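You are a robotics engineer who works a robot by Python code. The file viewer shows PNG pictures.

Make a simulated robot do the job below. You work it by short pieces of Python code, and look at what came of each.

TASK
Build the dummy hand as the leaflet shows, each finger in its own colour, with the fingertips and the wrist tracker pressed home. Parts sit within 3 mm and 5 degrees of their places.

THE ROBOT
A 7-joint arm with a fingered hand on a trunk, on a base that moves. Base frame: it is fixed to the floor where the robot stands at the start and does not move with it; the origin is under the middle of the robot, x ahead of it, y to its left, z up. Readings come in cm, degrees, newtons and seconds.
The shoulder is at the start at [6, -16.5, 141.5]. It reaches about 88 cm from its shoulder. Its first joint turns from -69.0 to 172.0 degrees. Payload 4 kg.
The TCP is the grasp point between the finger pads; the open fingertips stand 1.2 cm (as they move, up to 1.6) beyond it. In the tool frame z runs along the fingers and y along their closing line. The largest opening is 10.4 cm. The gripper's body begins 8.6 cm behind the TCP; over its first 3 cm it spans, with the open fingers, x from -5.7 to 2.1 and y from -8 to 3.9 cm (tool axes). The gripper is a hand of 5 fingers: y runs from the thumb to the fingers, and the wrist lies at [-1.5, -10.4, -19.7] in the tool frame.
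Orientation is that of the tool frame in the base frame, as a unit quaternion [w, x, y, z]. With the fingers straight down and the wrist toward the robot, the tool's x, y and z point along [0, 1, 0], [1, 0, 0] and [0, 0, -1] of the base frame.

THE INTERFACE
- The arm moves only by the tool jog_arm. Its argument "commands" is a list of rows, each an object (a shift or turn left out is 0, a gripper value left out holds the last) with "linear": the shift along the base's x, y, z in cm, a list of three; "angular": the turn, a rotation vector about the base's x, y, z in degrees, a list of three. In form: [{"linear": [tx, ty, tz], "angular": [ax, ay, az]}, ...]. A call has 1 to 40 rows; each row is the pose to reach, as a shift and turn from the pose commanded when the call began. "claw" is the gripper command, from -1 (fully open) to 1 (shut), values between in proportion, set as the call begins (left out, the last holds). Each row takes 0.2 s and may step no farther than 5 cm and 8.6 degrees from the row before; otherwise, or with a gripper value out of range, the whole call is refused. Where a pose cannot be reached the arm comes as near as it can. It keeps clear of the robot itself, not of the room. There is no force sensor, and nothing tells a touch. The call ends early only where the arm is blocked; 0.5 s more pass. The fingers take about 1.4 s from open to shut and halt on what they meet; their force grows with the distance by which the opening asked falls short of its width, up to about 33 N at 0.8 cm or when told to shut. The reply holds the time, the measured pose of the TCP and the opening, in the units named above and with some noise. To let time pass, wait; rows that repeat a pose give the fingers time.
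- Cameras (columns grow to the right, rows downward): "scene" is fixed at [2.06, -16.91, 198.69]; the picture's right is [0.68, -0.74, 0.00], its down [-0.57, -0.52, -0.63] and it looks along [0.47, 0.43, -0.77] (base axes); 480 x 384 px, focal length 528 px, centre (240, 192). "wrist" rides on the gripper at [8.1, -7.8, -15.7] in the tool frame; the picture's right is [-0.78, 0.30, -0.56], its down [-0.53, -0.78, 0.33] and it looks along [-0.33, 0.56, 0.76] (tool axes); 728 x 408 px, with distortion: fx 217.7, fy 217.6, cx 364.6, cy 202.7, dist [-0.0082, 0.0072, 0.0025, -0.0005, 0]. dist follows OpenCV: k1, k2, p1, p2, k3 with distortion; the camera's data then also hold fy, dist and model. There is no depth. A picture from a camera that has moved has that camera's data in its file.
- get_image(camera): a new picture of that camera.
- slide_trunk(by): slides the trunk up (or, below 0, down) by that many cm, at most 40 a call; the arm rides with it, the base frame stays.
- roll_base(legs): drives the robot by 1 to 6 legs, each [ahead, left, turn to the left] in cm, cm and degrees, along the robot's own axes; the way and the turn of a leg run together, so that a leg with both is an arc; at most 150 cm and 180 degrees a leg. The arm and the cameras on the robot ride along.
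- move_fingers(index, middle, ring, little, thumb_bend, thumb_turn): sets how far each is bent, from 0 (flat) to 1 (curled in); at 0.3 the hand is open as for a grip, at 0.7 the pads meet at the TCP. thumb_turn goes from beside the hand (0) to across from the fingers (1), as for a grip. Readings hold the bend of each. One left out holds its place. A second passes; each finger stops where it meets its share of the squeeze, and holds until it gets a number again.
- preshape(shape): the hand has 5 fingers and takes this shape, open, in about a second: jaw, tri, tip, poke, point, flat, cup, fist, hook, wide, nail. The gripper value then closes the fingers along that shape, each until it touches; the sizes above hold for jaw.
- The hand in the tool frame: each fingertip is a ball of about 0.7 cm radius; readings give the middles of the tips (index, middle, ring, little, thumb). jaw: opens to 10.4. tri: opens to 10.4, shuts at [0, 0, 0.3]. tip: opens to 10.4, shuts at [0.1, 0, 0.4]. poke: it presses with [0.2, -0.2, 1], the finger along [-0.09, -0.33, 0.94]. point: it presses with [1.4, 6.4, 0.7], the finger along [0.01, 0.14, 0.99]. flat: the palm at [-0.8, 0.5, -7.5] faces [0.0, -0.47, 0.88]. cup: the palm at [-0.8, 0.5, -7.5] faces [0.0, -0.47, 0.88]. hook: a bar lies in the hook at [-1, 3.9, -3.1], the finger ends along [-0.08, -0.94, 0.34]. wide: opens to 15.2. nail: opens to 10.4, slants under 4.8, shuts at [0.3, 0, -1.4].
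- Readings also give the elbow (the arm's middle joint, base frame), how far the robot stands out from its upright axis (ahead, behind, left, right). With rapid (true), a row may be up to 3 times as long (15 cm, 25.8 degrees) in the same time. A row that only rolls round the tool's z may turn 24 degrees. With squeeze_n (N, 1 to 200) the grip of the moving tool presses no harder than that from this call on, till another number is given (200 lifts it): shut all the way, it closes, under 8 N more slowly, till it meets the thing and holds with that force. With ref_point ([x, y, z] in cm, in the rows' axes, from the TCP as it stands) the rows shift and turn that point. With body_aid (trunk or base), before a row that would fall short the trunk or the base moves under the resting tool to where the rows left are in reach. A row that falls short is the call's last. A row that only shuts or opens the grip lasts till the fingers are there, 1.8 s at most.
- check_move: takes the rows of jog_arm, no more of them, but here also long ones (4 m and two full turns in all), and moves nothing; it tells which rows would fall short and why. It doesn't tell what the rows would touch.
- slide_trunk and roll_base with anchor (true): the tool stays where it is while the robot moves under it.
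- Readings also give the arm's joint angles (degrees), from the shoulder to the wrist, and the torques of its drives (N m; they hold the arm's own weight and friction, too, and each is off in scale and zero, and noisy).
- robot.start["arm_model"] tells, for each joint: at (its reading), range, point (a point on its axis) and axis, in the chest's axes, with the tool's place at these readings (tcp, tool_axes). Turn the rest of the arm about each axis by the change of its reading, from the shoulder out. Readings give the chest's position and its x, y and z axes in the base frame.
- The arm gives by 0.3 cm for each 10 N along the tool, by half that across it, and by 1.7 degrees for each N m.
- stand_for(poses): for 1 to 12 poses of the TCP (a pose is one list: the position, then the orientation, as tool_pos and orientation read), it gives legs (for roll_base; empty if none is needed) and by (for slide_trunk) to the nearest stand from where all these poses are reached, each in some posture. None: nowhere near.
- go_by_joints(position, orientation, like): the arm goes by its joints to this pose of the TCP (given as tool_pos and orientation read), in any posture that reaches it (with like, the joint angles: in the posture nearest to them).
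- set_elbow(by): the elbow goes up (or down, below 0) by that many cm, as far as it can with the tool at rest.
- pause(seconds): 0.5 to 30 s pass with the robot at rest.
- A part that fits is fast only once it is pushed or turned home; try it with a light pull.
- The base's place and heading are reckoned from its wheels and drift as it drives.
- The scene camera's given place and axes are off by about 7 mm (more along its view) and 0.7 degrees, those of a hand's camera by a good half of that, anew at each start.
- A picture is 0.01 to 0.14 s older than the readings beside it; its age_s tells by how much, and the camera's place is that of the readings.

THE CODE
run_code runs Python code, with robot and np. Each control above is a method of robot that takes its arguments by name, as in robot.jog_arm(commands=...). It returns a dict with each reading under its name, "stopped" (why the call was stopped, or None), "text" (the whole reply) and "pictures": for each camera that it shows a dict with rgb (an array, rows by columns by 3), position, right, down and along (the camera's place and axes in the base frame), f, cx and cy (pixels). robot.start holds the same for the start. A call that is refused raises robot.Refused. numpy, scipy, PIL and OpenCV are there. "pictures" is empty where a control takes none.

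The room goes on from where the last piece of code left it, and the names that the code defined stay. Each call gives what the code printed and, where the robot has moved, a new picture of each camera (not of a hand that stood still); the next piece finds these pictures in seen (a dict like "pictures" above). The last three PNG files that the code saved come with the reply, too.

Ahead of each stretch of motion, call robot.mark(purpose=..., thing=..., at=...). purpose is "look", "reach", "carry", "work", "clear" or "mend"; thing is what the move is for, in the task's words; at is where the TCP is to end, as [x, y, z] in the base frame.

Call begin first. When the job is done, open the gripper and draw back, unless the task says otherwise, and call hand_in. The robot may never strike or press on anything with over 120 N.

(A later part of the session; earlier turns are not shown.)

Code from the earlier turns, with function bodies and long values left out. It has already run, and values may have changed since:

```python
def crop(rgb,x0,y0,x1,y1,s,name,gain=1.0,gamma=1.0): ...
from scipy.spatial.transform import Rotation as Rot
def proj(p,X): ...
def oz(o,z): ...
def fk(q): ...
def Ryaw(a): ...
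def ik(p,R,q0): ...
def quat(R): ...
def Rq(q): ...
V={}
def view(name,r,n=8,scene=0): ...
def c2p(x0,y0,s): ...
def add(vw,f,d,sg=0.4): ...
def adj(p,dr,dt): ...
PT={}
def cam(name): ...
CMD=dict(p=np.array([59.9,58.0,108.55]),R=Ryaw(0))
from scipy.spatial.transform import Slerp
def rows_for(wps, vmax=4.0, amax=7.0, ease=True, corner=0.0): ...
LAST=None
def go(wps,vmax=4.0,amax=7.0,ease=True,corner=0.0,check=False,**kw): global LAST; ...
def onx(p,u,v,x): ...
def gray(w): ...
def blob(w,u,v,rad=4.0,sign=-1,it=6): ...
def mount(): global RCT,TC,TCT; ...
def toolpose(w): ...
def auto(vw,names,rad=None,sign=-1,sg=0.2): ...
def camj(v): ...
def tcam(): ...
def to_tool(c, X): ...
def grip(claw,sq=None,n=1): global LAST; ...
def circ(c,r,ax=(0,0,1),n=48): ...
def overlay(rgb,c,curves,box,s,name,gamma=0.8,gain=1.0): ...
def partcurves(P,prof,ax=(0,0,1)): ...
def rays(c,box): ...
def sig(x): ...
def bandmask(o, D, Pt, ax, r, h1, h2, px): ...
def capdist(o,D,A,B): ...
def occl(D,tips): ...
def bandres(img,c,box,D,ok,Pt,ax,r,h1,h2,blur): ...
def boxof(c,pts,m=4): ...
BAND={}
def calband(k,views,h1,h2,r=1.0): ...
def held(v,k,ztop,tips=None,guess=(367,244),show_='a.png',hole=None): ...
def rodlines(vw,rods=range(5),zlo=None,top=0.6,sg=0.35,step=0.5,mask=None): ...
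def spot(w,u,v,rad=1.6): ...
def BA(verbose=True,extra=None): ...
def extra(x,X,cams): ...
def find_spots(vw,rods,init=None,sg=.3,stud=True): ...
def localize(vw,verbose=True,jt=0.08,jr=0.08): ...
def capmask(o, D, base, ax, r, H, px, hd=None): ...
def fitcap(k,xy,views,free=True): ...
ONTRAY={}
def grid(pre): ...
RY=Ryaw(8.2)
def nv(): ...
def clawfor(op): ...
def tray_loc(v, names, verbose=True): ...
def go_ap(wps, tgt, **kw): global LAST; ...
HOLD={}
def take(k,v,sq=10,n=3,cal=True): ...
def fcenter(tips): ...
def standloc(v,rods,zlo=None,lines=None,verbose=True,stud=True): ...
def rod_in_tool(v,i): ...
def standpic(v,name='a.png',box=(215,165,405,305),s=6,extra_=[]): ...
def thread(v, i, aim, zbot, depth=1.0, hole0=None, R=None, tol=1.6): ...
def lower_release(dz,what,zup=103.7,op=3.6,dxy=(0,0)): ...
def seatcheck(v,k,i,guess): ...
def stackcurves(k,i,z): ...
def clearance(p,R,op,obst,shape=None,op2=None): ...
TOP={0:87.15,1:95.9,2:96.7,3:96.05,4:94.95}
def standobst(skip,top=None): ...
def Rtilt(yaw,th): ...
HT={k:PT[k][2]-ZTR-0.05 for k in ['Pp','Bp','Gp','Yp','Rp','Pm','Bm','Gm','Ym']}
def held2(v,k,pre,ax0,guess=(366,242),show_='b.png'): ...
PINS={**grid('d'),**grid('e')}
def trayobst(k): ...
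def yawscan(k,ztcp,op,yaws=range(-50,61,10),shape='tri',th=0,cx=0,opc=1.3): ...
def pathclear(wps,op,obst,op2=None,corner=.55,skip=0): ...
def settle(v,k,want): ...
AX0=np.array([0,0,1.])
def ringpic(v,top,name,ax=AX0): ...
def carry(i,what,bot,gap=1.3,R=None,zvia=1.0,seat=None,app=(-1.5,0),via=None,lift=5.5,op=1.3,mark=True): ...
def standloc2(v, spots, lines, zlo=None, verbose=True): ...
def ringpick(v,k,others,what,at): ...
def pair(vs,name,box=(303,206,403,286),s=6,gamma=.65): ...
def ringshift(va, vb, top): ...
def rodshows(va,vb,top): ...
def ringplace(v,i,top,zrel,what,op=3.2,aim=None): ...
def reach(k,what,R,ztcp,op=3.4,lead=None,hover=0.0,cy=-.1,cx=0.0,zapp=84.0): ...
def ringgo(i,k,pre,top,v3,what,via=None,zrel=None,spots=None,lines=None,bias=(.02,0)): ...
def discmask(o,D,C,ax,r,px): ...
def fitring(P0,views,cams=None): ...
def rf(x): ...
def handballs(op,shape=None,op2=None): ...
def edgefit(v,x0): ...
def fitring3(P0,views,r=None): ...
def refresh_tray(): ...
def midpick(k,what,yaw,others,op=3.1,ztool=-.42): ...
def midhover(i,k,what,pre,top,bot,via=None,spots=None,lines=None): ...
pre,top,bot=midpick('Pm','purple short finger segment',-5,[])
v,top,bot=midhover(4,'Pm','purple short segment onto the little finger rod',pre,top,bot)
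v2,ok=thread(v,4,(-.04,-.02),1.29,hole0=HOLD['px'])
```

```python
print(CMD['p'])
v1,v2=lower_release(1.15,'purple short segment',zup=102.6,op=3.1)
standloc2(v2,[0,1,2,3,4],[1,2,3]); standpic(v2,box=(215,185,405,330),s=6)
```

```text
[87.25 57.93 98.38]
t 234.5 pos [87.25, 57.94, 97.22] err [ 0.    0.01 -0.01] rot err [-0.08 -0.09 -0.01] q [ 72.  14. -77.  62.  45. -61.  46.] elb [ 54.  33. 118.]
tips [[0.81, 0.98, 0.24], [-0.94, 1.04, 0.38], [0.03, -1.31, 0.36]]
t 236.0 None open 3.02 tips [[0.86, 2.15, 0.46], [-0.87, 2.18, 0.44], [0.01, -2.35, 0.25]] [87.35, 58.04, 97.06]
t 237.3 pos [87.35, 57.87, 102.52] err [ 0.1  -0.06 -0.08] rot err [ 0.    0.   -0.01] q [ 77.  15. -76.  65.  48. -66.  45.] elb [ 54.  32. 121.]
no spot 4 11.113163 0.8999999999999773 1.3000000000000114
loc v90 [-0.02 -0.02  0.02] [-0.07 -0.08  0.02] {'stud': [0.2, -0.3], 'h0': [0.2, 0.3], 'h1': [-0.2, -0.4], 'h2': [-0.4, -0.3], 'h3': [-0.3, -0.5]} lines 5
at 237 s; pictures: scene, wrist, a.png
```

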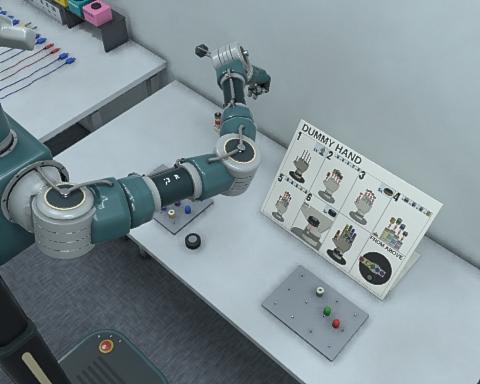

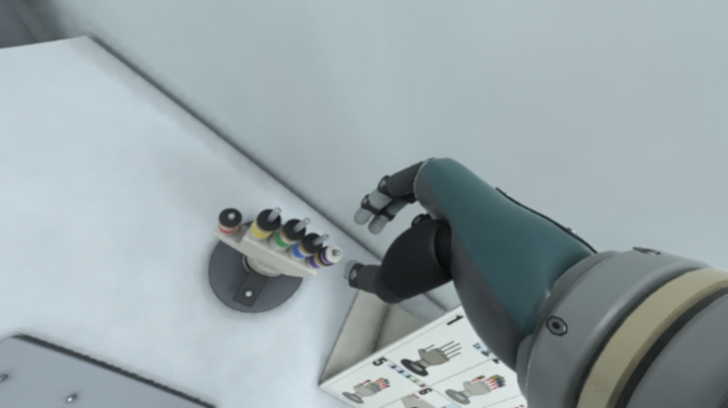

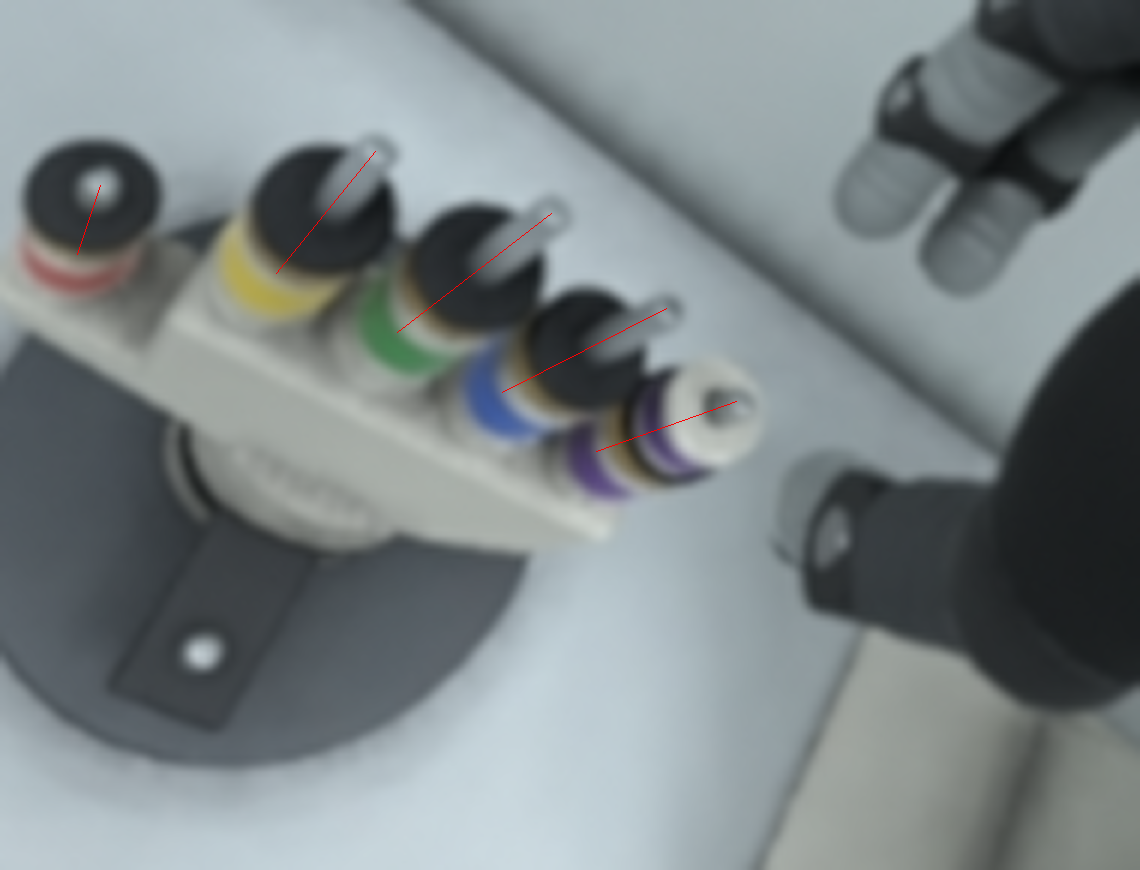

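```python
TOP[4]=97.25
print(seatcheck(v2,'Pm',4,97.3))
print(ONTRAY, {k:PT[k] for k in PT if k in('Bm','Ym','Gm','Pt','Bt','Yt','Gt','Rt')})
yawscan('Bm',PT['Bm'][2]-.42,3.1,yaws=range(-90,91,10))
sv=ONTRAY.pop('Bm')
yawscan('Ym',PT['Ym'][2]-.42,3.1,yaws=range(-90,91,10))
yawscan('Ym',PT['Ym'][2]-.42,2.7,yaws=range(-90,91,10))
ONTRAY['Bm']=sv
print(PINS)
```

```text
97.3
{'Bm': (np.float64(57.36638380099584), np.float64(62.33640466457161), 0.93, np.float64(79.2189526732174)), 'Gm': (np.float64(66.51137595464883), np.float64(12.834837604977082), 0.93, np.float64(79.47385467274871)), 'Ym': (np.float64(57.278540523574655), np.float64(58.72854206877693), 0.93, np.float64(79.02983380173514)), 'Pt': (np.float64(61.33590826249894), np.float64(60.81085037013726), 0.8, np.float64(79.32061165313743)), 'Bt': (np.float64(61.49652108131597), np.float64(56.55313867500405), 0.8, np.float64(79.30283036664656)), 'Yt': (np.float64(65.78000113224509), np.float64(58.72434429000615), 0.8, np.float64(79.35846133521268)), 'Gt': (np.float64(63.6291730750676), np.float64(8.214514464266898), 0.8, np.float64(79.49409658167649)), 'Rt': (np.float64(62.48582384998772), np.float64(4.604387742262041), 0.8, np.float64(79.56258181189389)), 'trk': (np.float64(55.42386289363985), np.float64(48.19015920638483), 1.95, np.float64(78.38410896821928))} {'Bm': array([57.37, 62.34, 79.22]), 'Gm': array([66.51, 12.83, 79.47]), 'Ym': array([57.28, 58.73, 79.03])}
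Bm tri [(-90, -0.62, 'Ym'), (-80, -0.74, 'Ym'), (-70, -0.74, 'Ym'), (-60, -0.64, 'Ym'), (-50, -0.26, 'Pt'), (-40, -0.56, 'Pt'), (-30, -0.5, 'Pt'), (-20, -0.29, 'Pt'), (-10, -0.54, 'Pt'), (0, -0.52, 'Pt'), (10, -0.17, 'Pt'), (20, 0.18, 'd02'), (30, 0.22, 'd02'), (40, 0.31, 'd02'), (50, 0.44, 'd02'), (60, 0.05, 'Ym'), (70, -0.35, 'Ym'), (80, -0.61, 'Ym'), (90, -0.66, 'Ym')]
Ym tri [(-90, 0.05, 'd03'), (-80, 0.22, 'd03'), (-70, 0.46, 'd03'), (-60, 0.23, 'Bt'), (-50, -0.17, 'Bt'), (-40, -0.28, 'Bt'), (-30, -0.04, 'Bt'), (-20, -0.19, 'Bt'), (-10, -0.28, 'Bt'), (0, -0.18, 'Pt'), (10, -0.46, 'Pt'), (20, -0.36, 'Pt'), (30, -0.21, 'Pt'), (40, -0.47, 'Pt'), (50, -0.34, 'Pt'), (60, -0.0, 'd03'), (70, 0.05, 'd03'), (80, 0.24, 'd03'), (90, 0.45, 'd02')]
Ym tri [(-90, 0.05, 'd03'), (-80, 0.23, 'd03'), (-70, 0.45, 'd03'), (-60, 0.28, 'Bt'), (-50, -0.07, 'Bt'), (-40, -0.15, 'Bt'), (-30, 0.08, 'Bt'), (-20, -0.06, 'Bt'), (-10, -0.15, 'Bt'), (0, -0.11, 'Pt'), (10, -0.34, 'Pt'), (20, -0.23, 'Pt'), (30, -0.09, 'Pt'), (40, -0.34, 'Pt'), (50, -0.25, 'Pt'), (60, 0.05, 'd03'), (70, 0.1, 'd03'), (80, 0.28, 'd03'), (90, 0.53, 'd03')]
{'d00': array([55.66, 73.23, 77.38]), 'd01': array([55.77, 67.64, 77.37]), 'd02': array([55.88, 62.06, 77.36]), 'd03': array([55.99, 56.47, 77.34]), 'd10': array([61.15, 73.36, 77.3 ]), 'd11': array([61.26, 67.77, 77.29]), 'd12': array([61.37, 62.18, 77.27]), 'd13': array([61.48, 56.6 , 77.26]), 'd20': array([66.63, 73.49, 77.22]), 'd21': array([66.74, 67.9 , 77.2 ]), 'd22': array([66.85, 62.31, 77.19]), 'd23': array([66.96, 56.72, 77.18]), 'e00': array([56.79, 19.26, 77.46]), 'e01': array([56.91, 13.65, 77.44]), 'e02': array([57.03,  8.04, 77.43]), 'e03': array([57.15,  2.42, 77.42]), 'e10': array([62.33, 19.37, 77.31]), 'e11': array([62.45, 13.76, 77.3 ]), 'e12': array([62.57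,  8.15, 77.29]), 'e13': array([62.69,  2.54, 77.28]), 'e20': array([67.88, 19.49, 77.16]), 'e21': array([68.  , 13.88, 77.15]), 'e22': array([68.11,  8.26, 77.14]), 'e23': array([68.23,  2.65, 77.13])}
at 237 s; pictures: none, as the robot has not moved
```

```python
TOP[4]=97.3
yawscan('Bm',PT['Bm'][2]-.42,3.1,yaws=range(40,56,3))
pre,top,bot=midpick('Bm','blue short segment',46,['Ym'])
```

```text
Bm tri [(40, 0.31, 'd02'), (43, 0.35, 'd02'), (46, 0.39, 'd02'), (49, 0.43, 'd02'), (52, 0.41, 'Ym'), (55, 0.27, 'Ym')]
path clearance (1.45, 'rod3', [0.9, 2.2, 0.4], [84.3, 58.2, 102.5]) (1.14, 'Ym', [0.0, -2.4, 0.3], [57.3, 62.4, 80.7])
t 240.4 pos [57.39, 62.34, 78.81] err [ 0.07 -0.02 -0.08] rot err [-0.11  0.04 -0.31] q [ 48.  30. -94. 102.  20. -48.  48.] elb [ 45.  24. 108.]
  skip Ym [20.99 -7.11]
loc v91 [ 0.03  0.   -0.  ] [-0.01  0.09 -0.01] {'Bm': [-0.0, 0.1]} lines 0
pre [ 0.05  0.05 -0.45]
Bm ['v91'] [0.97 0.53 1.52 1.56] rms 4.5753870227286395
t 242.1 None open 0.88 tips [[0.93, 1.24, 0.39], [-0.95, 1.09, 0.31], [-0.02, -1.32, 0.29]] [57.37, 62.32, 78.84]
[0.07 0.1  1.42]
v92 hole px [366.32 239.92] top [ 0.02  0.13 -0.45] tilt deg [-3.3  -1.98] bottom [-0.11  0.05  1.82] upright [0.02 0.13 1.82] rms 4.8
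at 242 s; pictures: scene, wrist, c.png, d.png
```

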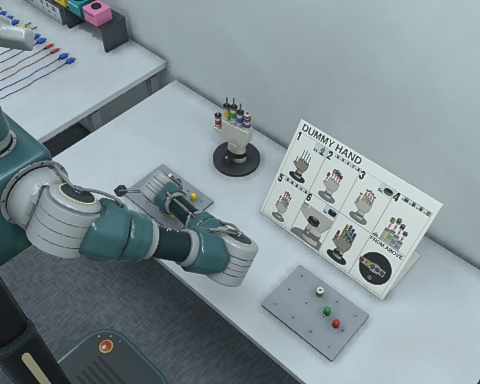

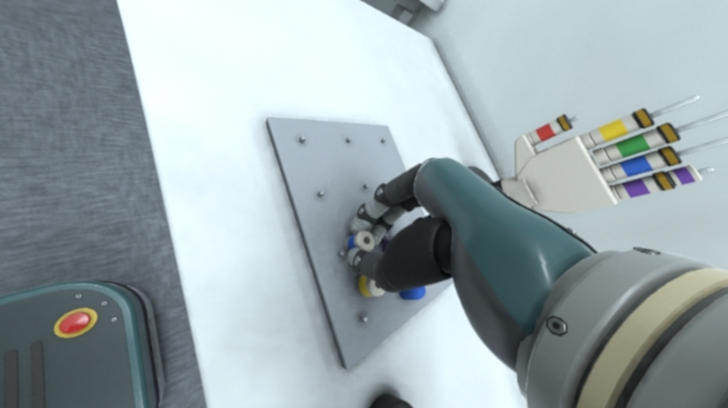

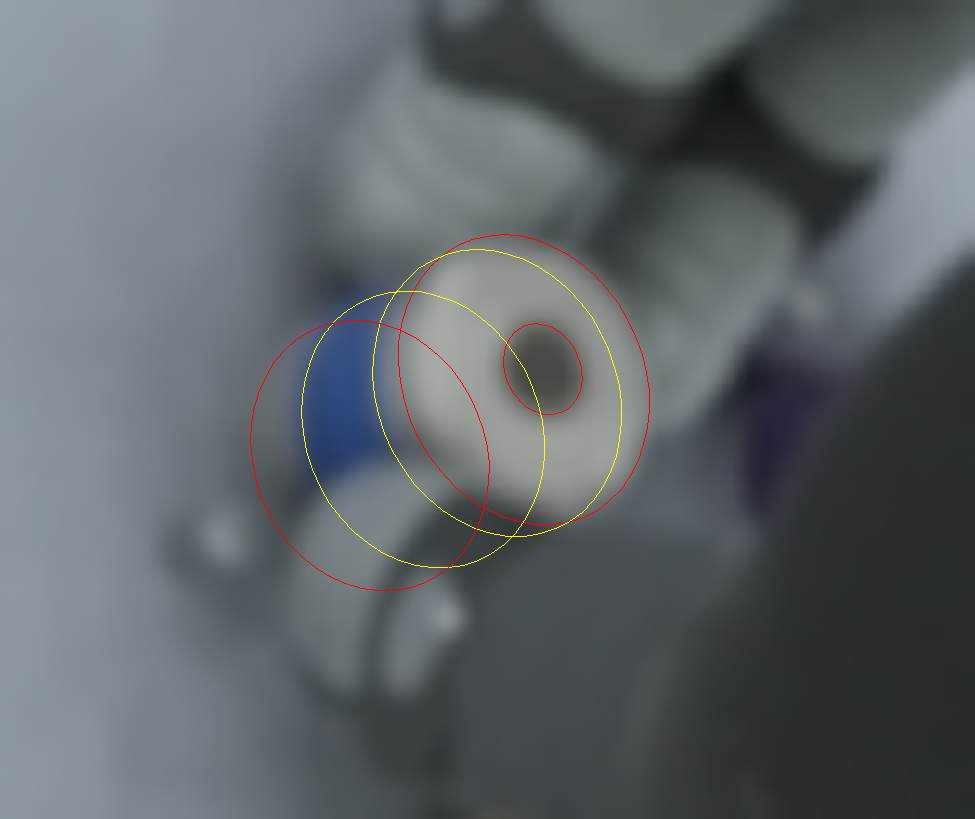

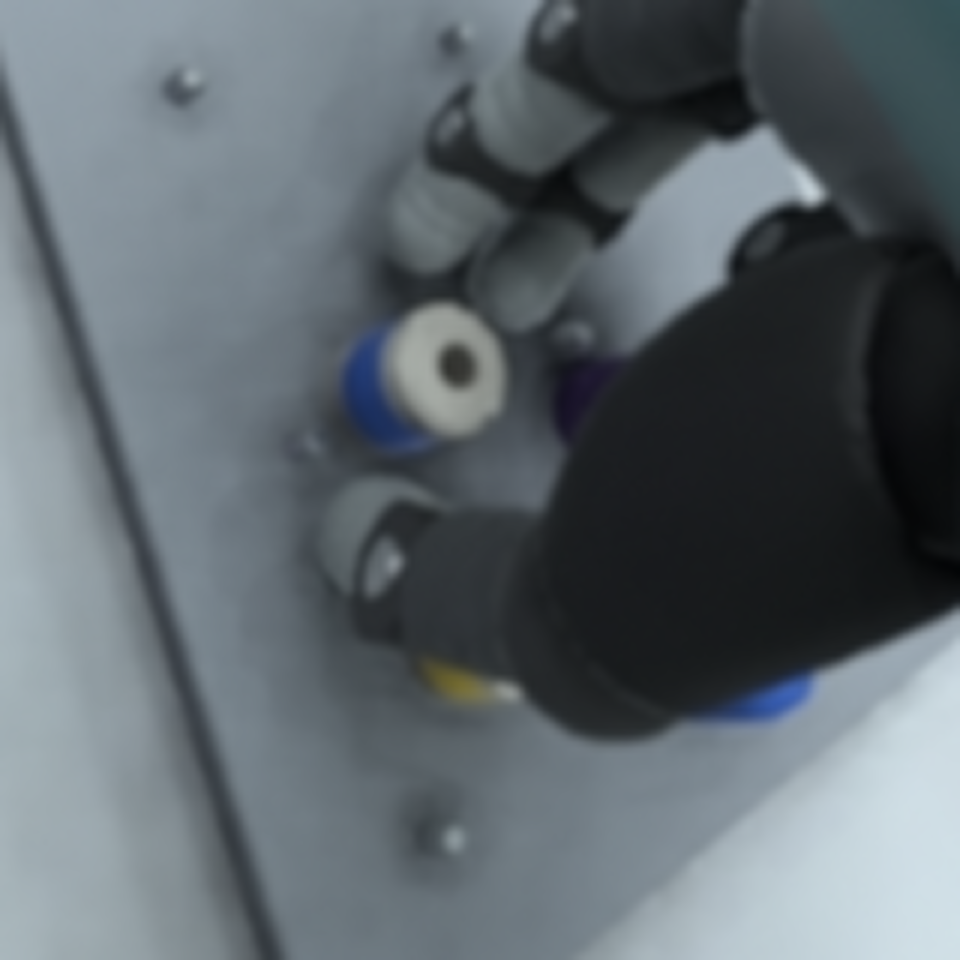

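```python
v,top,bot=midhover(3,'Bm','blue short segment',pre,top,bot,spots=[0,1,2,3],lines=[1,2,3])
```

```text
path clearance (2.28, 'rod2', [0.9, 1.4, 0.4], [85.8, 60.2, 104.1])
t 245.2 pos [86.82, 60.2, 103.63] err [ 0.03 -0.01 -0.16] rot err [0.   0.   0.08] q [ 77.  12. -75.  64.  48. -68.  46.] elb [ 55.  34. 121.]
tips [[0.87, 1.05, 0.35], [-0.95, 1.09, 0.31], [-2.5, -0.38, -6.45], [-3.71, -0.65, -6.99], [-0.02, -1.32, 0.29]]
v93 hole px [366.71 240.11] top [-0.02  0.14 -0.45] tilt deg [-5.01 -0.25] bottom [-0.22  0.13  1.81] upright [-0.02  0.14  1.82] rms 4.4
[-0.06  0.05  1.37]
loc v93 [0.01 0.03 0.02] [-0.02 -0.01 -0.01] {'stud': [-0.0, -0.1], 'h0': [-0.2, 0.5], 'h1': [0.1, -0.7], 'h2': [0.1, 0.1], 'h3': [-0.2, -0.3]} lines 2
rod [-0.01  0.12  3.84] raw [[0.02 0.1  3.84]]
at 245 s; pictures: scene, wrist, b.png, a.png
```

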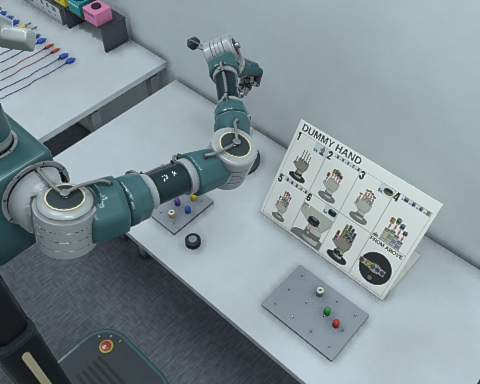

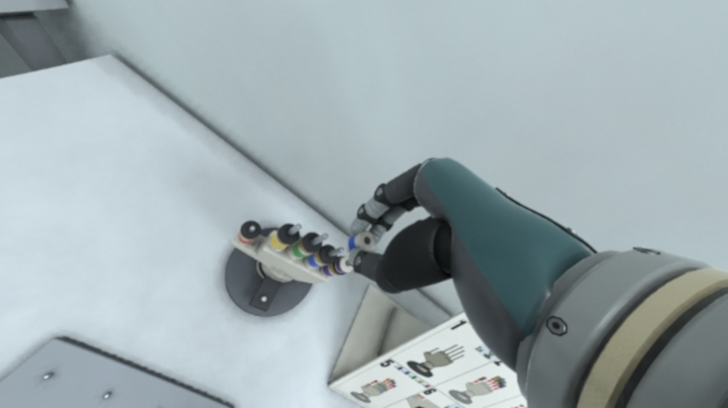

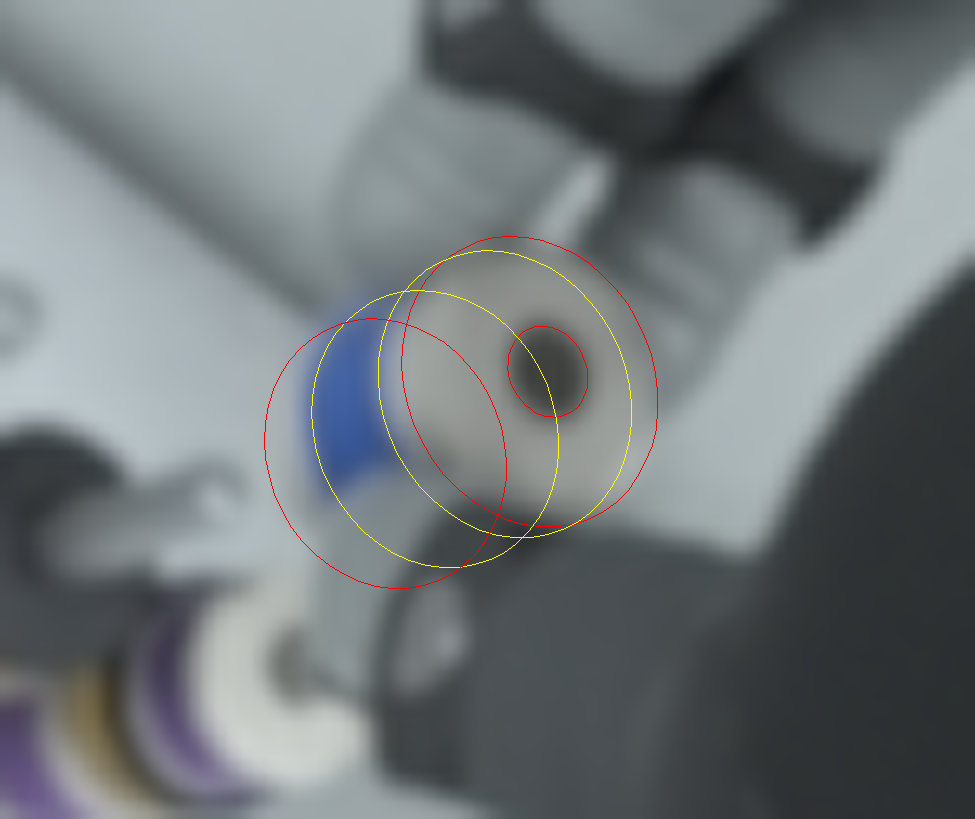

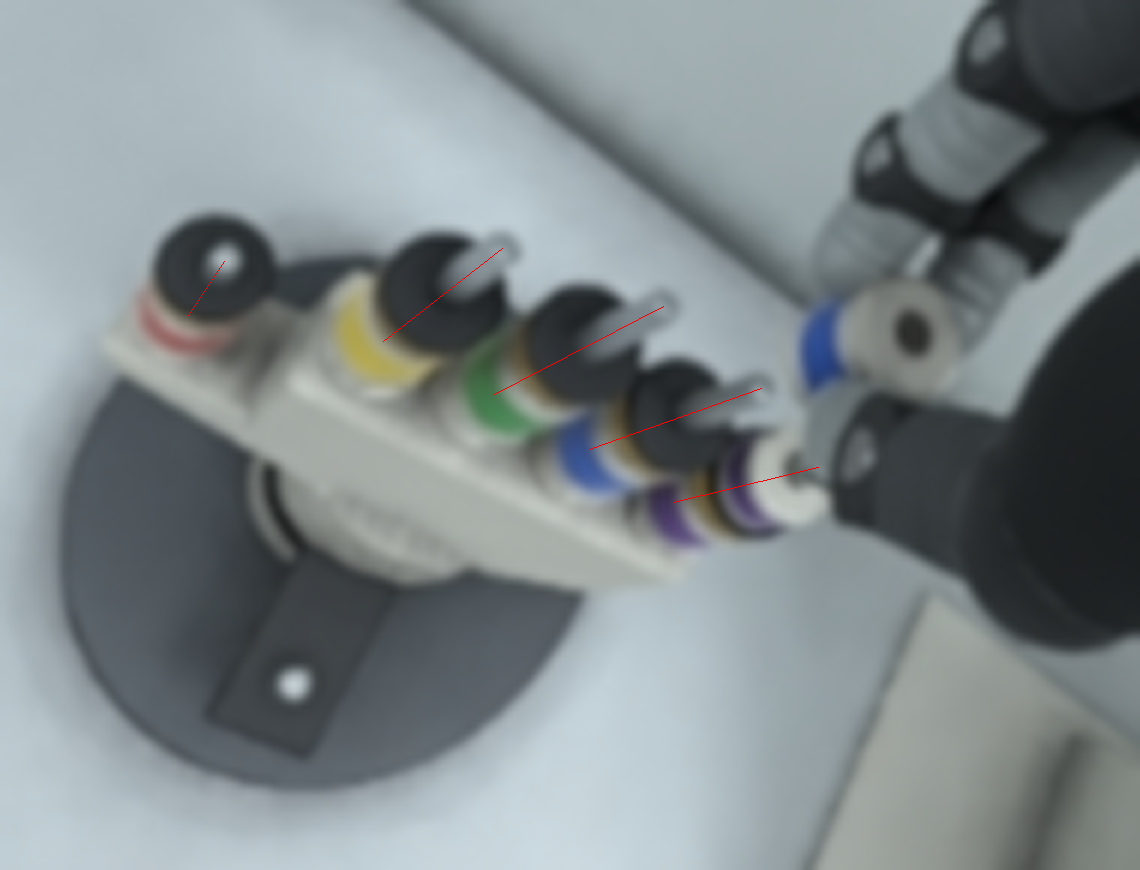

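```python
v2,ok=thread(v,3,(-.07,.07),1.82,hole0=HOLD['px']); print(ok); crop(V[v2]['rgb'],290,190,430,300,7,'b.png')
if ok:
    dz=CMD['p'][2]-(TOP[3]+1.82+.3); print(dz)
    v1,v2=lower_release(dz,'blue short segment',zup=103.0,op=3.1)
    standloc2(v2,[0,1,2],[1,2]); standpic(v2,box=(215,185,405,330),s=6); print(seatcheck(v2,'Bm',3,99.0))
```

```text
corr [ 0.04  0.07 -2.02]
t 246.9 pos [86.99, 60.31, 100.62] err [ 0.16  0.03 -0.15] rot err [ 0.09 -0.08  0.08] q [ 75.  12. -77.  63.  46. -65.  47.] elb [ 54.  34. 120.]
hole shift [0.02 0.  ]
tips [[0.87, 1.05, 0.35], [-0.95, 1.09, 0.31], [-0.02, -1.32, 0.29]] [30.06, 0.58, 6.71, 1.01, -0.41, 0.28, 0.1]
True
1.9022392979053393
t 248.0 pos [86.96, 60.27, 98.71] err [ 0.13 -0.01 -0.16] rot err [0.   0.   0.08] q [ 73.  11. -77.  62.  45. -63.  47.] elb [ 54.  35. 119.]
tips [[0.87, 1.05, 0.35], [-0.9, 1.07, 0.28], [-0.08, -1.3, 0.27]]
t 249.7 None open 2.96 tips [[0.86, 2.18, 0.47], [-0.89, 2.23, 0.39], [-0.03, -2.33, 0.26]] [87.06, 60.38, 98.7]
t 250.6 pos [87.03, 60.45, 103.0] err [0.2  0.17 0.  ] rot err [0.16 0.01 0.15] q [ 76.  12. -75.  64.  47. -67.  46.] elb [ 54.  34. 121.]
loc v96 [0.   0.02 0.01] [-0.02 -0.04 -0.03] {'stud': [-0.1, -0.2], 'h0': [-0.1, 0.3], 'h1': [-0.0, -0.4], 'h2': [-0.1, -0.4]} lines 3
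99.15
at 251 s; pictures: scene, wrist, b.png, a.png
```

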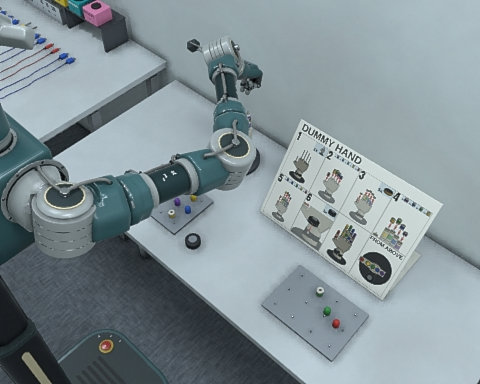

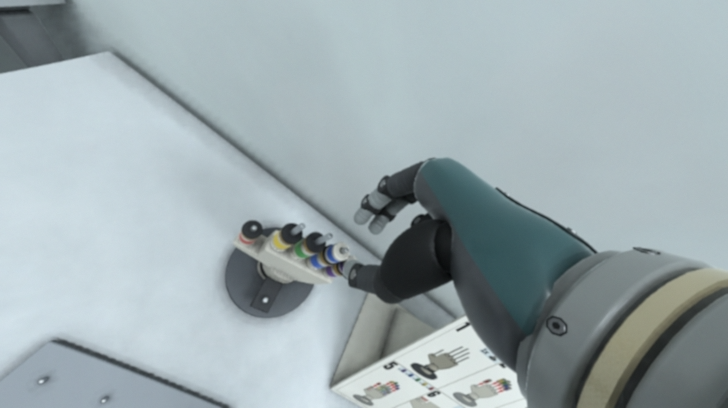

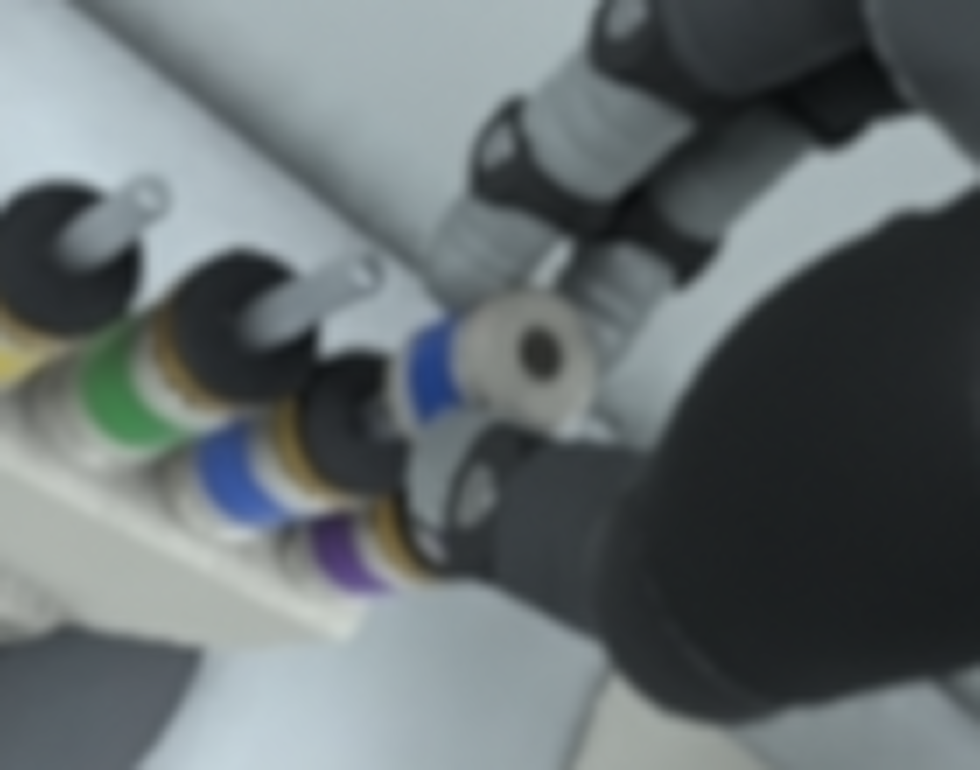

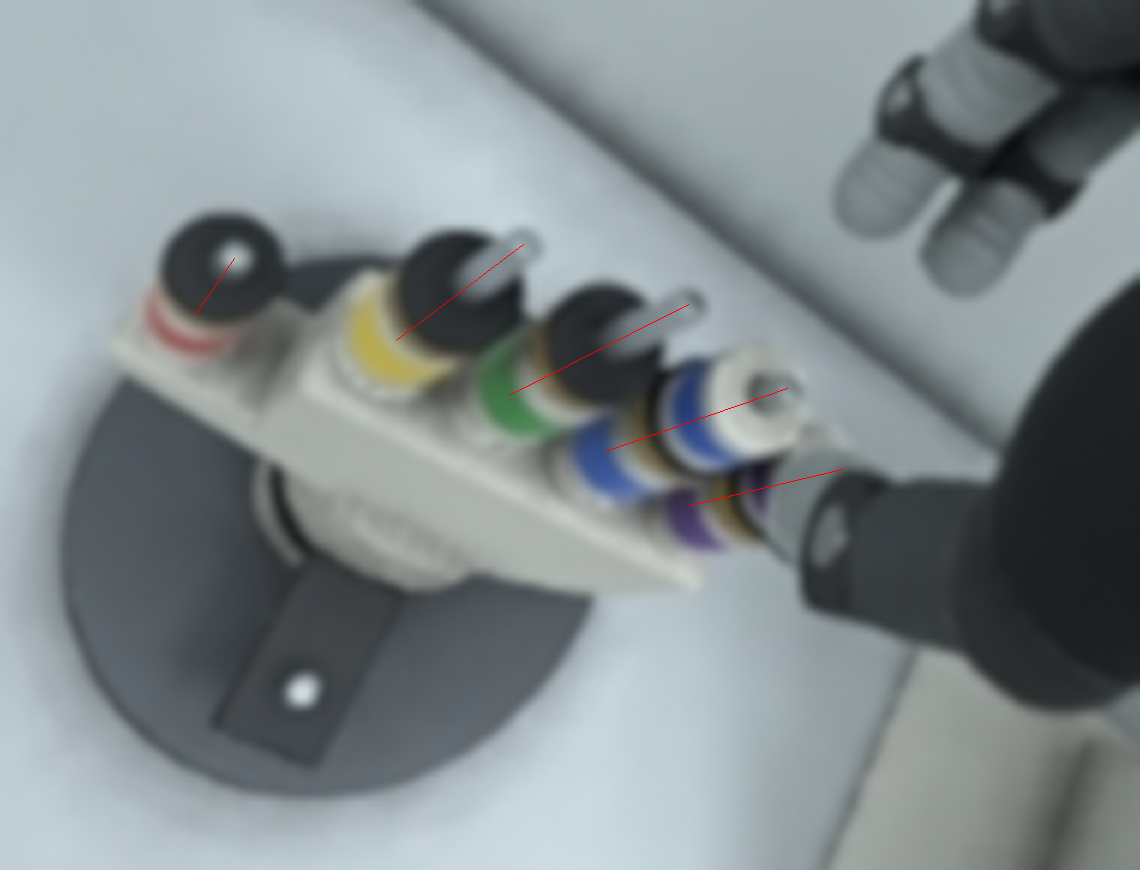

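```python
TOP[3]=99.05
yawscan('Ym',PT['Ym'][2]-.42,3.1,yaws=list(range(-80,-59,3))+list(range(78,104,3)))
for yaw in(-68,88):
    R=Ryaw(yaw); x,y=PT['Ym'][:2]; tgt=np.array([x,y,PT['Ym'][2]-.42])
    p0=CMD['p']
    wps=[(np.array([79,p0[1]-1,p0[2]-.3]),Slerp([0,1],Rot.from_matrix([CMD['R'],R]))(.15).as_matrix()),(np.array([x,y,84]),R),(tgt,None)]
    go(wps,corner=.55,check=True)
print(robot.start['arm_model'])
```

```text
Ym tri [(-80, 0.22, 'd03'), (-77, 0.29, 'd03'), (-74, 0.36, 'd03'), (-71, 0.44, 'd03'), (-68, 0.5, 'd03'), (-65, 0.49, 'Bt'), (-62, 0.33, 'Bt'), (78, 0.19, 'd03'), (81, 0.26, 'd03'), (84, 0.34, 'd03'), (87, 0.43, 'd03'), (90, 0.45, 'd02'), (93, 0.44, 'd02'), (96, 0.46, 'd02'), (99, 0.49, 'd02'), (102, 0.53, 'd02')]
every row is in reach
fingertips at the last pose, as now bent (base frame): [[59.0, 57.0, 78.2], [57.4, 56.4, 78.2], [54.8, 58.5, 84.1], [53.7, 58.1, 84.8], [56.5, 60.9, 78.3]]
every row is in reach
fingertips at the last pose, as now bent (base frame): [[56.5, 61.0, 78.2], [58.3, 60.9, 78.2], [59.8, 58.0, 84.1], [60.9, 57.8, 84.8], [57.3, 56.4, 78.3]]
{'at': [-1.87, -11.48, -80.29, 105.17, 138.32, 104.17, -114.79], 'range': [[-66.0, 170.0], [-23.0, 147.0], [-147.0, 147.0], [2.0, 144.0], [-164.0, 164.0], [-115.0, 115.0], [-172.0, 172.0]], 'point': [[5.95, -9.51, -0.01], [5.95, -16.51, -0.01], [5.63, -14.48, -10.0], [5.23, -7.8, -32.93], [7.07, 2.1, -30.21], [10.92, 21.25, -20.63], [14.24, 21.25, -25.02]], 'axis': [[0.0, -1.0, -0.0001], [-0.9995, 0.0, 0.0322], [-0.0316, 0.1992, -0.9795], [0.9841, -0.1653, -0.0654], [0.1771, 0.8802, 0.4404], [-0.7248, 0.4193, -0.5466], [0.6021, 0.0001, -0.7984]], 'slides': [False, False, False, False, False, False, False], 'tcp': [21.38, 22.75, -40.35], 'tool_axes': [[-0.0001, 1.0, 0.0001], [1.0, 0.0001,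 0.0004], [0.0004, 0.0001, -1.0]]}
at 251 s; pictures: scene, wrist
```

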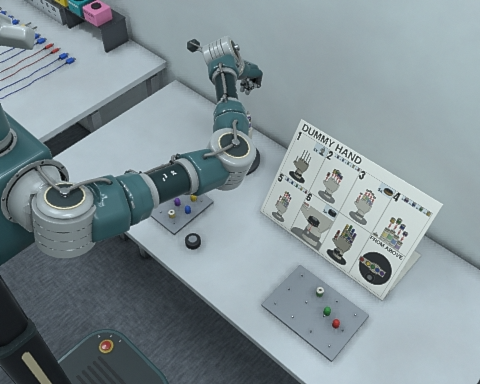

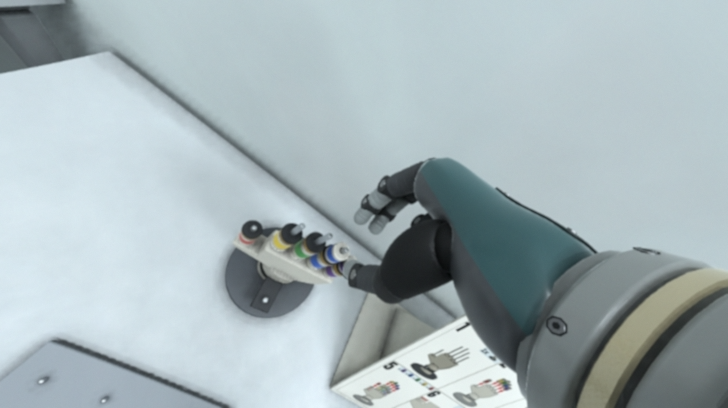

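```python
pre,top,bot=midpick('Ym','yellow short segment',88,[])
```

```text
path clearance (1.1, 'rod2', [0.9, 2.2, 0.4], [84.9, 60.2, 102.9]) (1.69, 'Pt', [-0.9, 2.2, 0.4], [57.2, 58.8, 80.5])
t 254.9 pos [57.23, 58.77, 78.64] err [ 0.07 -0.01 -0.06] rot err [ 0.23  0.11 -0.06] q [ 53.  34. -94.  93.  78. -36. -34.] elb [ 45.  21. 111.]
loc v97 [-0.02 -0.01  0.  ] [ 0.03 -0.06  0.01] {'Ym': [0.0, -0.1]} lines 0
pre [-0.17 -0.   -0.37]
Ym ['v97'] [0.92 0.48 1.47 1.33] rms 4.735552793895572
t 256.6 None open 1.03 tips [[0.93, 0.97, 0.39], [-0.94, 1.22, 0.37], [-0.06, -1.3, 0.28]] [57.24, 58.76, 78.63]
[-0.14  0.09  1.39]
v98 hole px [368.27 241.3 ] top [-0.24  0.16 -0.37] tilt deg [ 2.11 -6.86] bottom [-0.16 -0.09  1.7 ] upright [-0.24  0.16  1.72] rms 4.8
at 257 s; pictures: scene, wrist, c.png, d.png
```

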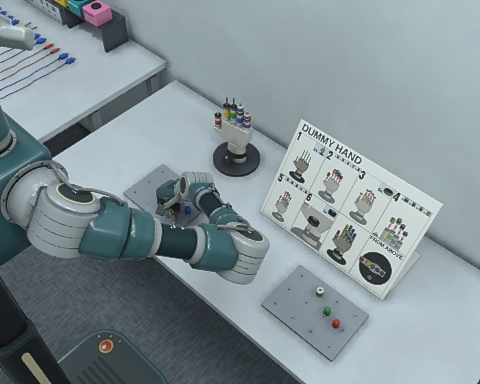

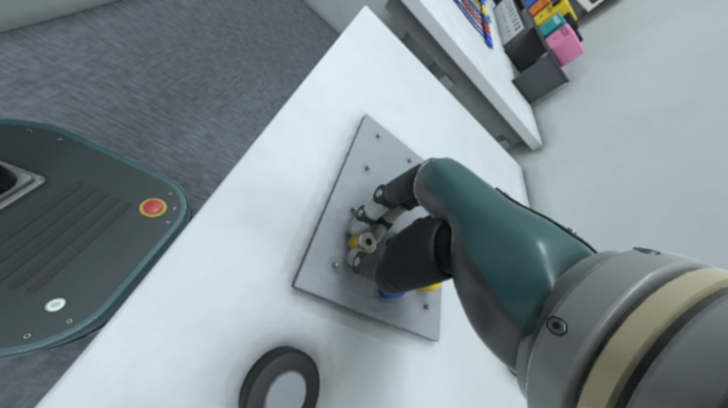

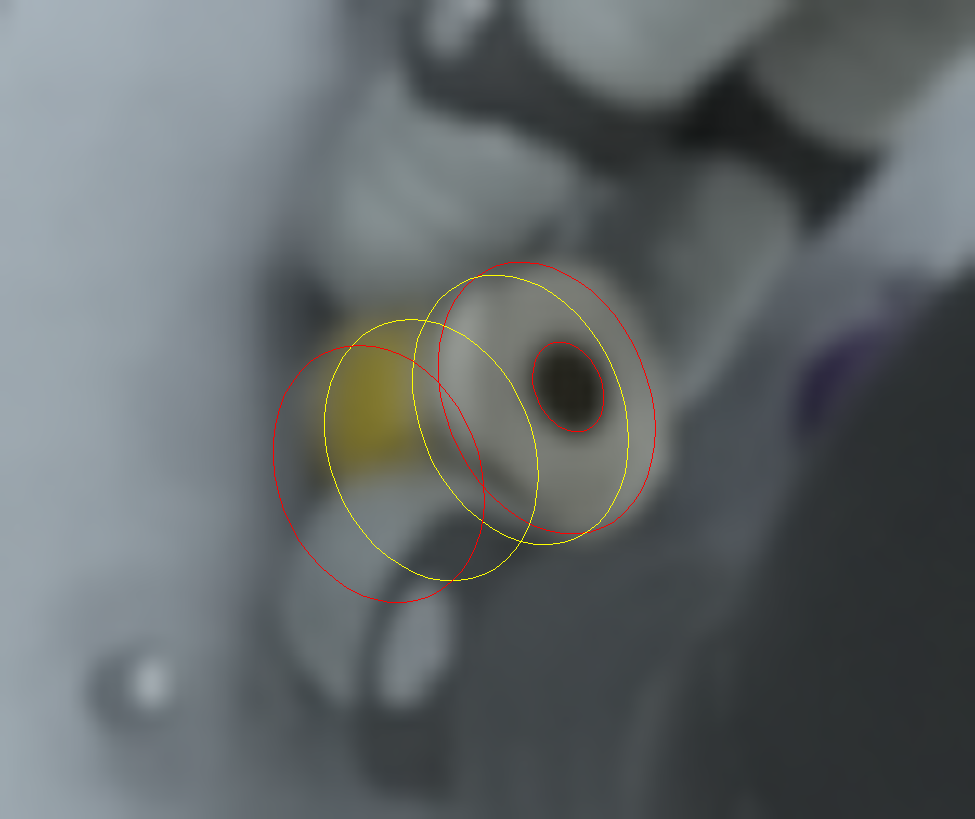

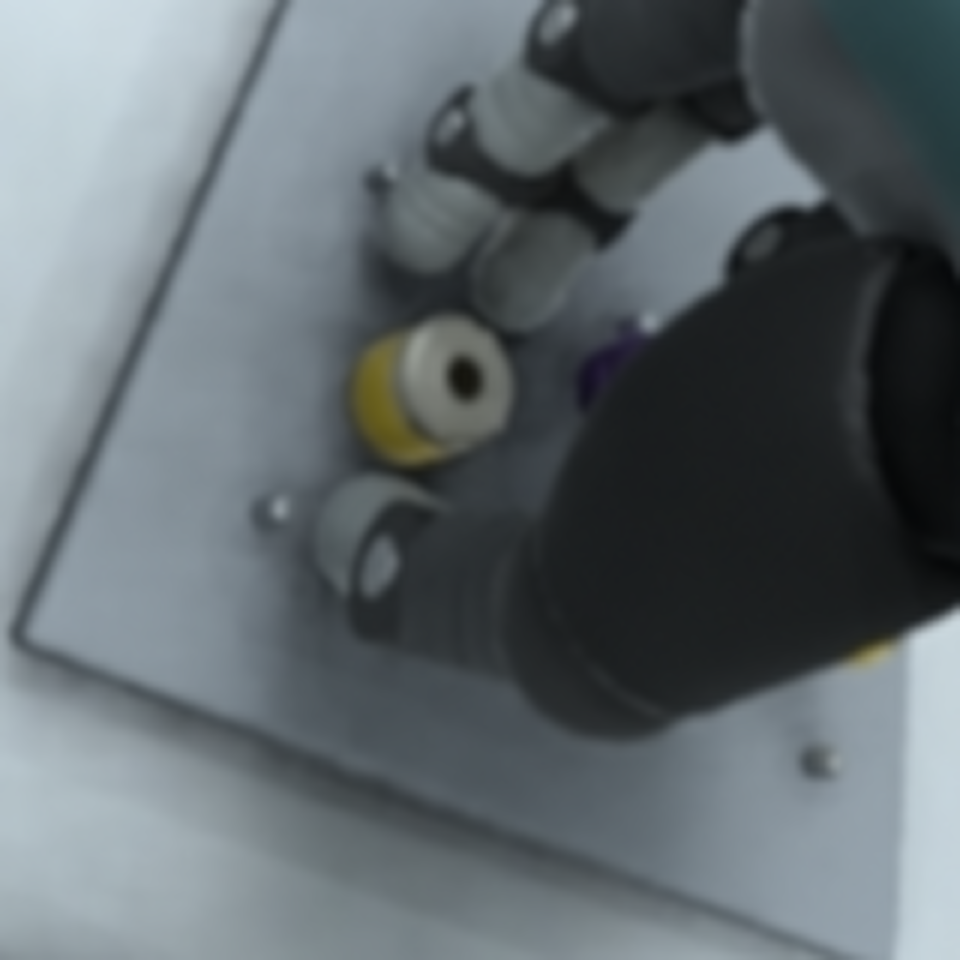

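```python
v,top,bot=midhover(1,'Ym','yellow short segment',pre,top,bot,spots=[0,1],lines=[1])
```

```text
path clearance (2.08, 'rod2', [-0.9, 1.4, 0.4], [86.1, 65.1, 103.4])
t 260.3 pos [86.25, 65.19, 103.35] err [ 0.13  0.07 -0.02] rot err [ 0.09 -0.08 -0.17] q [ 77.   5. -76.  60.  45. -69.  49.] elb [ 55.  38. 121.]
tips [[0.88, 0.91, 0.35], [-0.76, 1.14, 0.38], [-2.63, -0.44, -6.65], [-3.71, -0.54, -6.99], [0.07, -1.32, 0.28]]
v99 hole px [368.22 240.91] top [-0.22  0.19 -0.37] tilt deg [ 1.43 -7.79] bottom [-0.17 -0.09  1.7 ] upright [-0.22  0.19  1.72] rms 5.0
[-0.08 -0.    1.33]
loc v99 [-0.02  0.01 -0.  ] [-0.   -0.05  0.  ] {'stud': [-0.1, -0.0], 'h0': [-0.1, 0.0], 'h1': [0.1, -0.1]} lines 0
rod [-0.23  0.05  3.78] raw [[-0.2   0.09  3.77]]
at 260 s; pictures: scene, wrist, b.png, a.png
```

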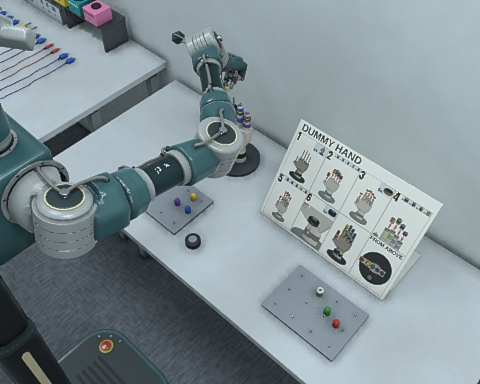

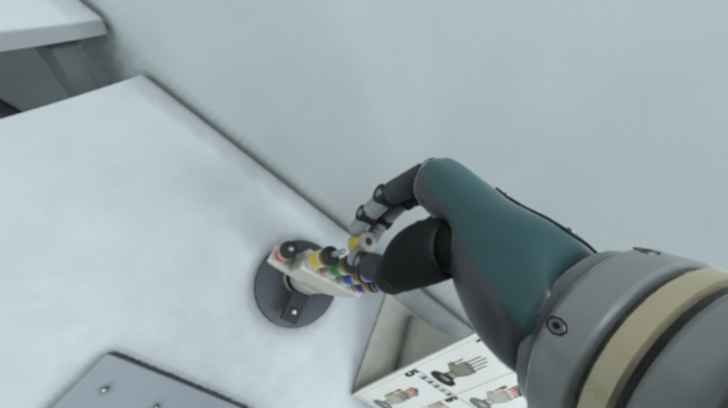

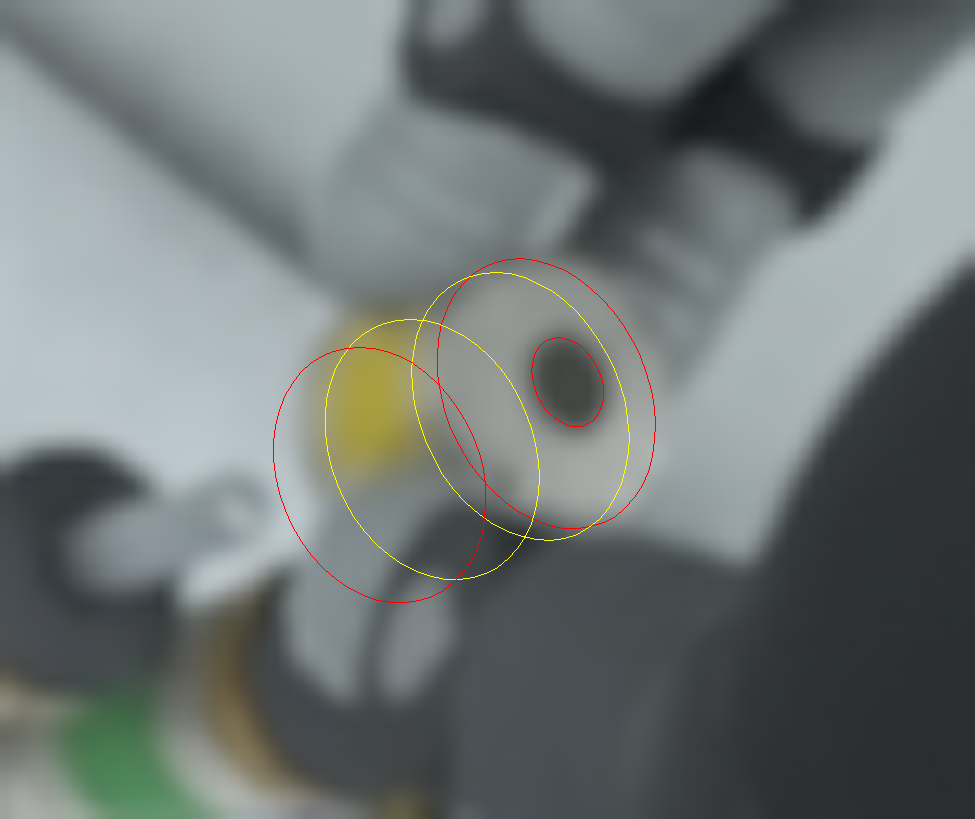

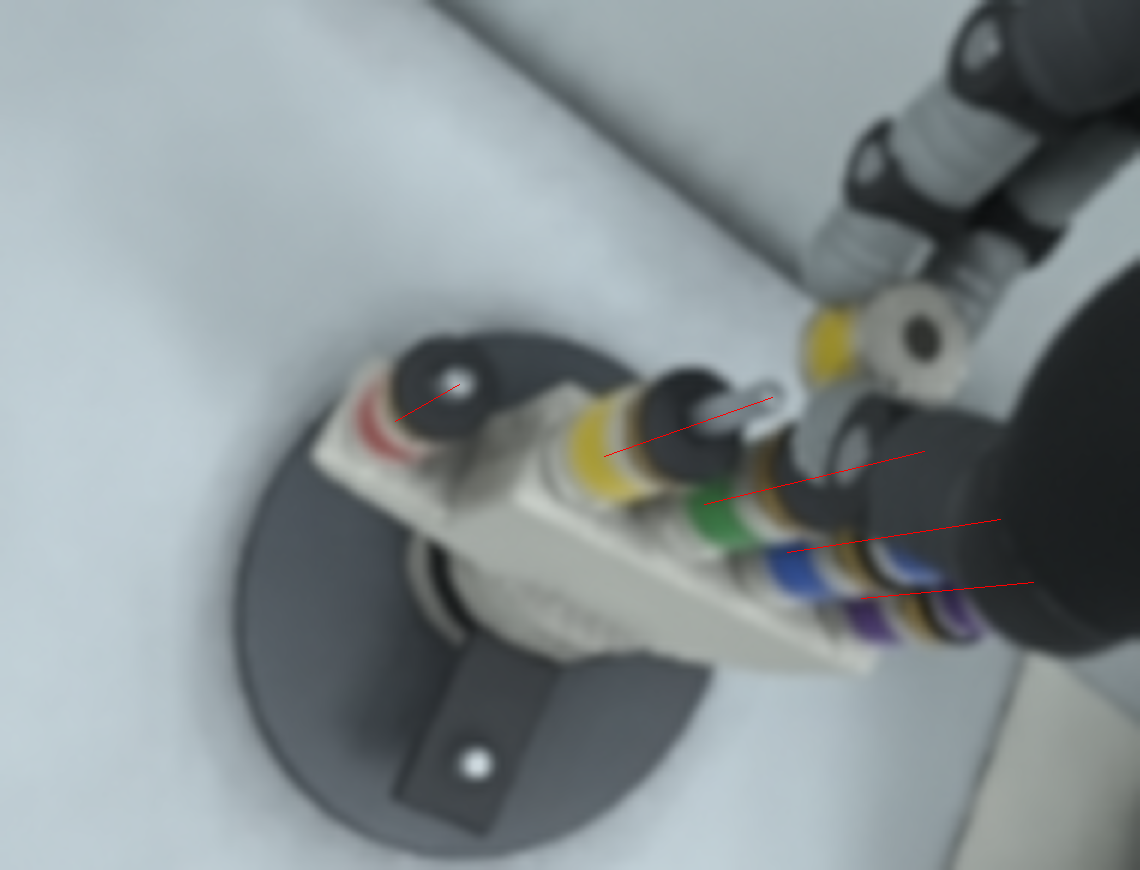

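```python
print(clearance(np.array([*CMD['p'][:2],98.7]),RY,3.1,standobst(1)),clearance(np.array([*CMD['p'][:2],98.7]),RY,1.1,standobst(1)))
v2,ok=thread(v,1,(-.17,0.0),1.71,hole0=HOLD['px']); print(ok); crop(V[v2]['rgb'],290,190,430,300,7,'b.png')
if ok:
    dz=CMD['p'][2]-(TOP[1]+1.71+.35); print(dz)
    v1,v2=lower_release(dz,'yellow short segment',zup=103.2,op=3.1)
    standloc2(v2,[0],[]); standpic(v2,box=(215,185,405,330),s=6); print(seatcheck(v2,'Ym',1,98.8))
```

```text
(0.99, 'rod2', [-2.6, -0.4, -3.8]) (0.5, 'stack2', [-0.9, 1.2, 0.4])
corr [ 0.06 -0.05 -2.07]
t 261.8 pos [86.25, 64.95, 100.26] err [ 0.07 -0.11 -0.03] rot err [ 0.09 -0.08 -0.01] q [ 75.   5. -76.  59.  43. -66.  49.] elb [ 55.  38. 119.]
hole shift [-0.85 -0.25]
tips [[0.95, 1.01, 0.55], [-0.95, 1.26, 0.44], [0.28, -1.28, 0.27]] [30.65, 0.14, 6.49, 0.99, -0.4, 0.42, 0.06]
True
1.481980099018216
t 262.5 pos [86.28, 65.07, 98.78] err [ 0.1   0.01 -0.03] rot err [ 0.09 -0.08 -0.01] q [ 74.   5. -78.  57.  44. -64.  50.] elb [ 54.  38. 120.]
tips [[0.93, 0.81, 0.39], [-0.98, 1.15, 0.39], [0.28, -1.28, 0.27]]
t 264.2 None open 3.07 tips [[0.94, 2.31, 0.44], [-0.89, 2.19, 0.4], [-0.08, -2.4, 0.27]] [86.22, 65.02, 98.66]
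t 265.1 pos [86.18, 64.97, 103.25] err [-0.   -0.09  0.05] rot err [ 0.09 -0.08 -0.17] q [ 77.   5. -76.  60.  45. -68.  49.] elb [ 55.  38. 121.]
loc v102 [-0.07  0.01 -0.02] [-0.04 -0.19  0.02] {'stud': [0.1, -0.1], 'h0': [-0.1, -0.2]} lines 0
98.65
at 265 s; pictures: scene, wrist, b.png, a.png
```

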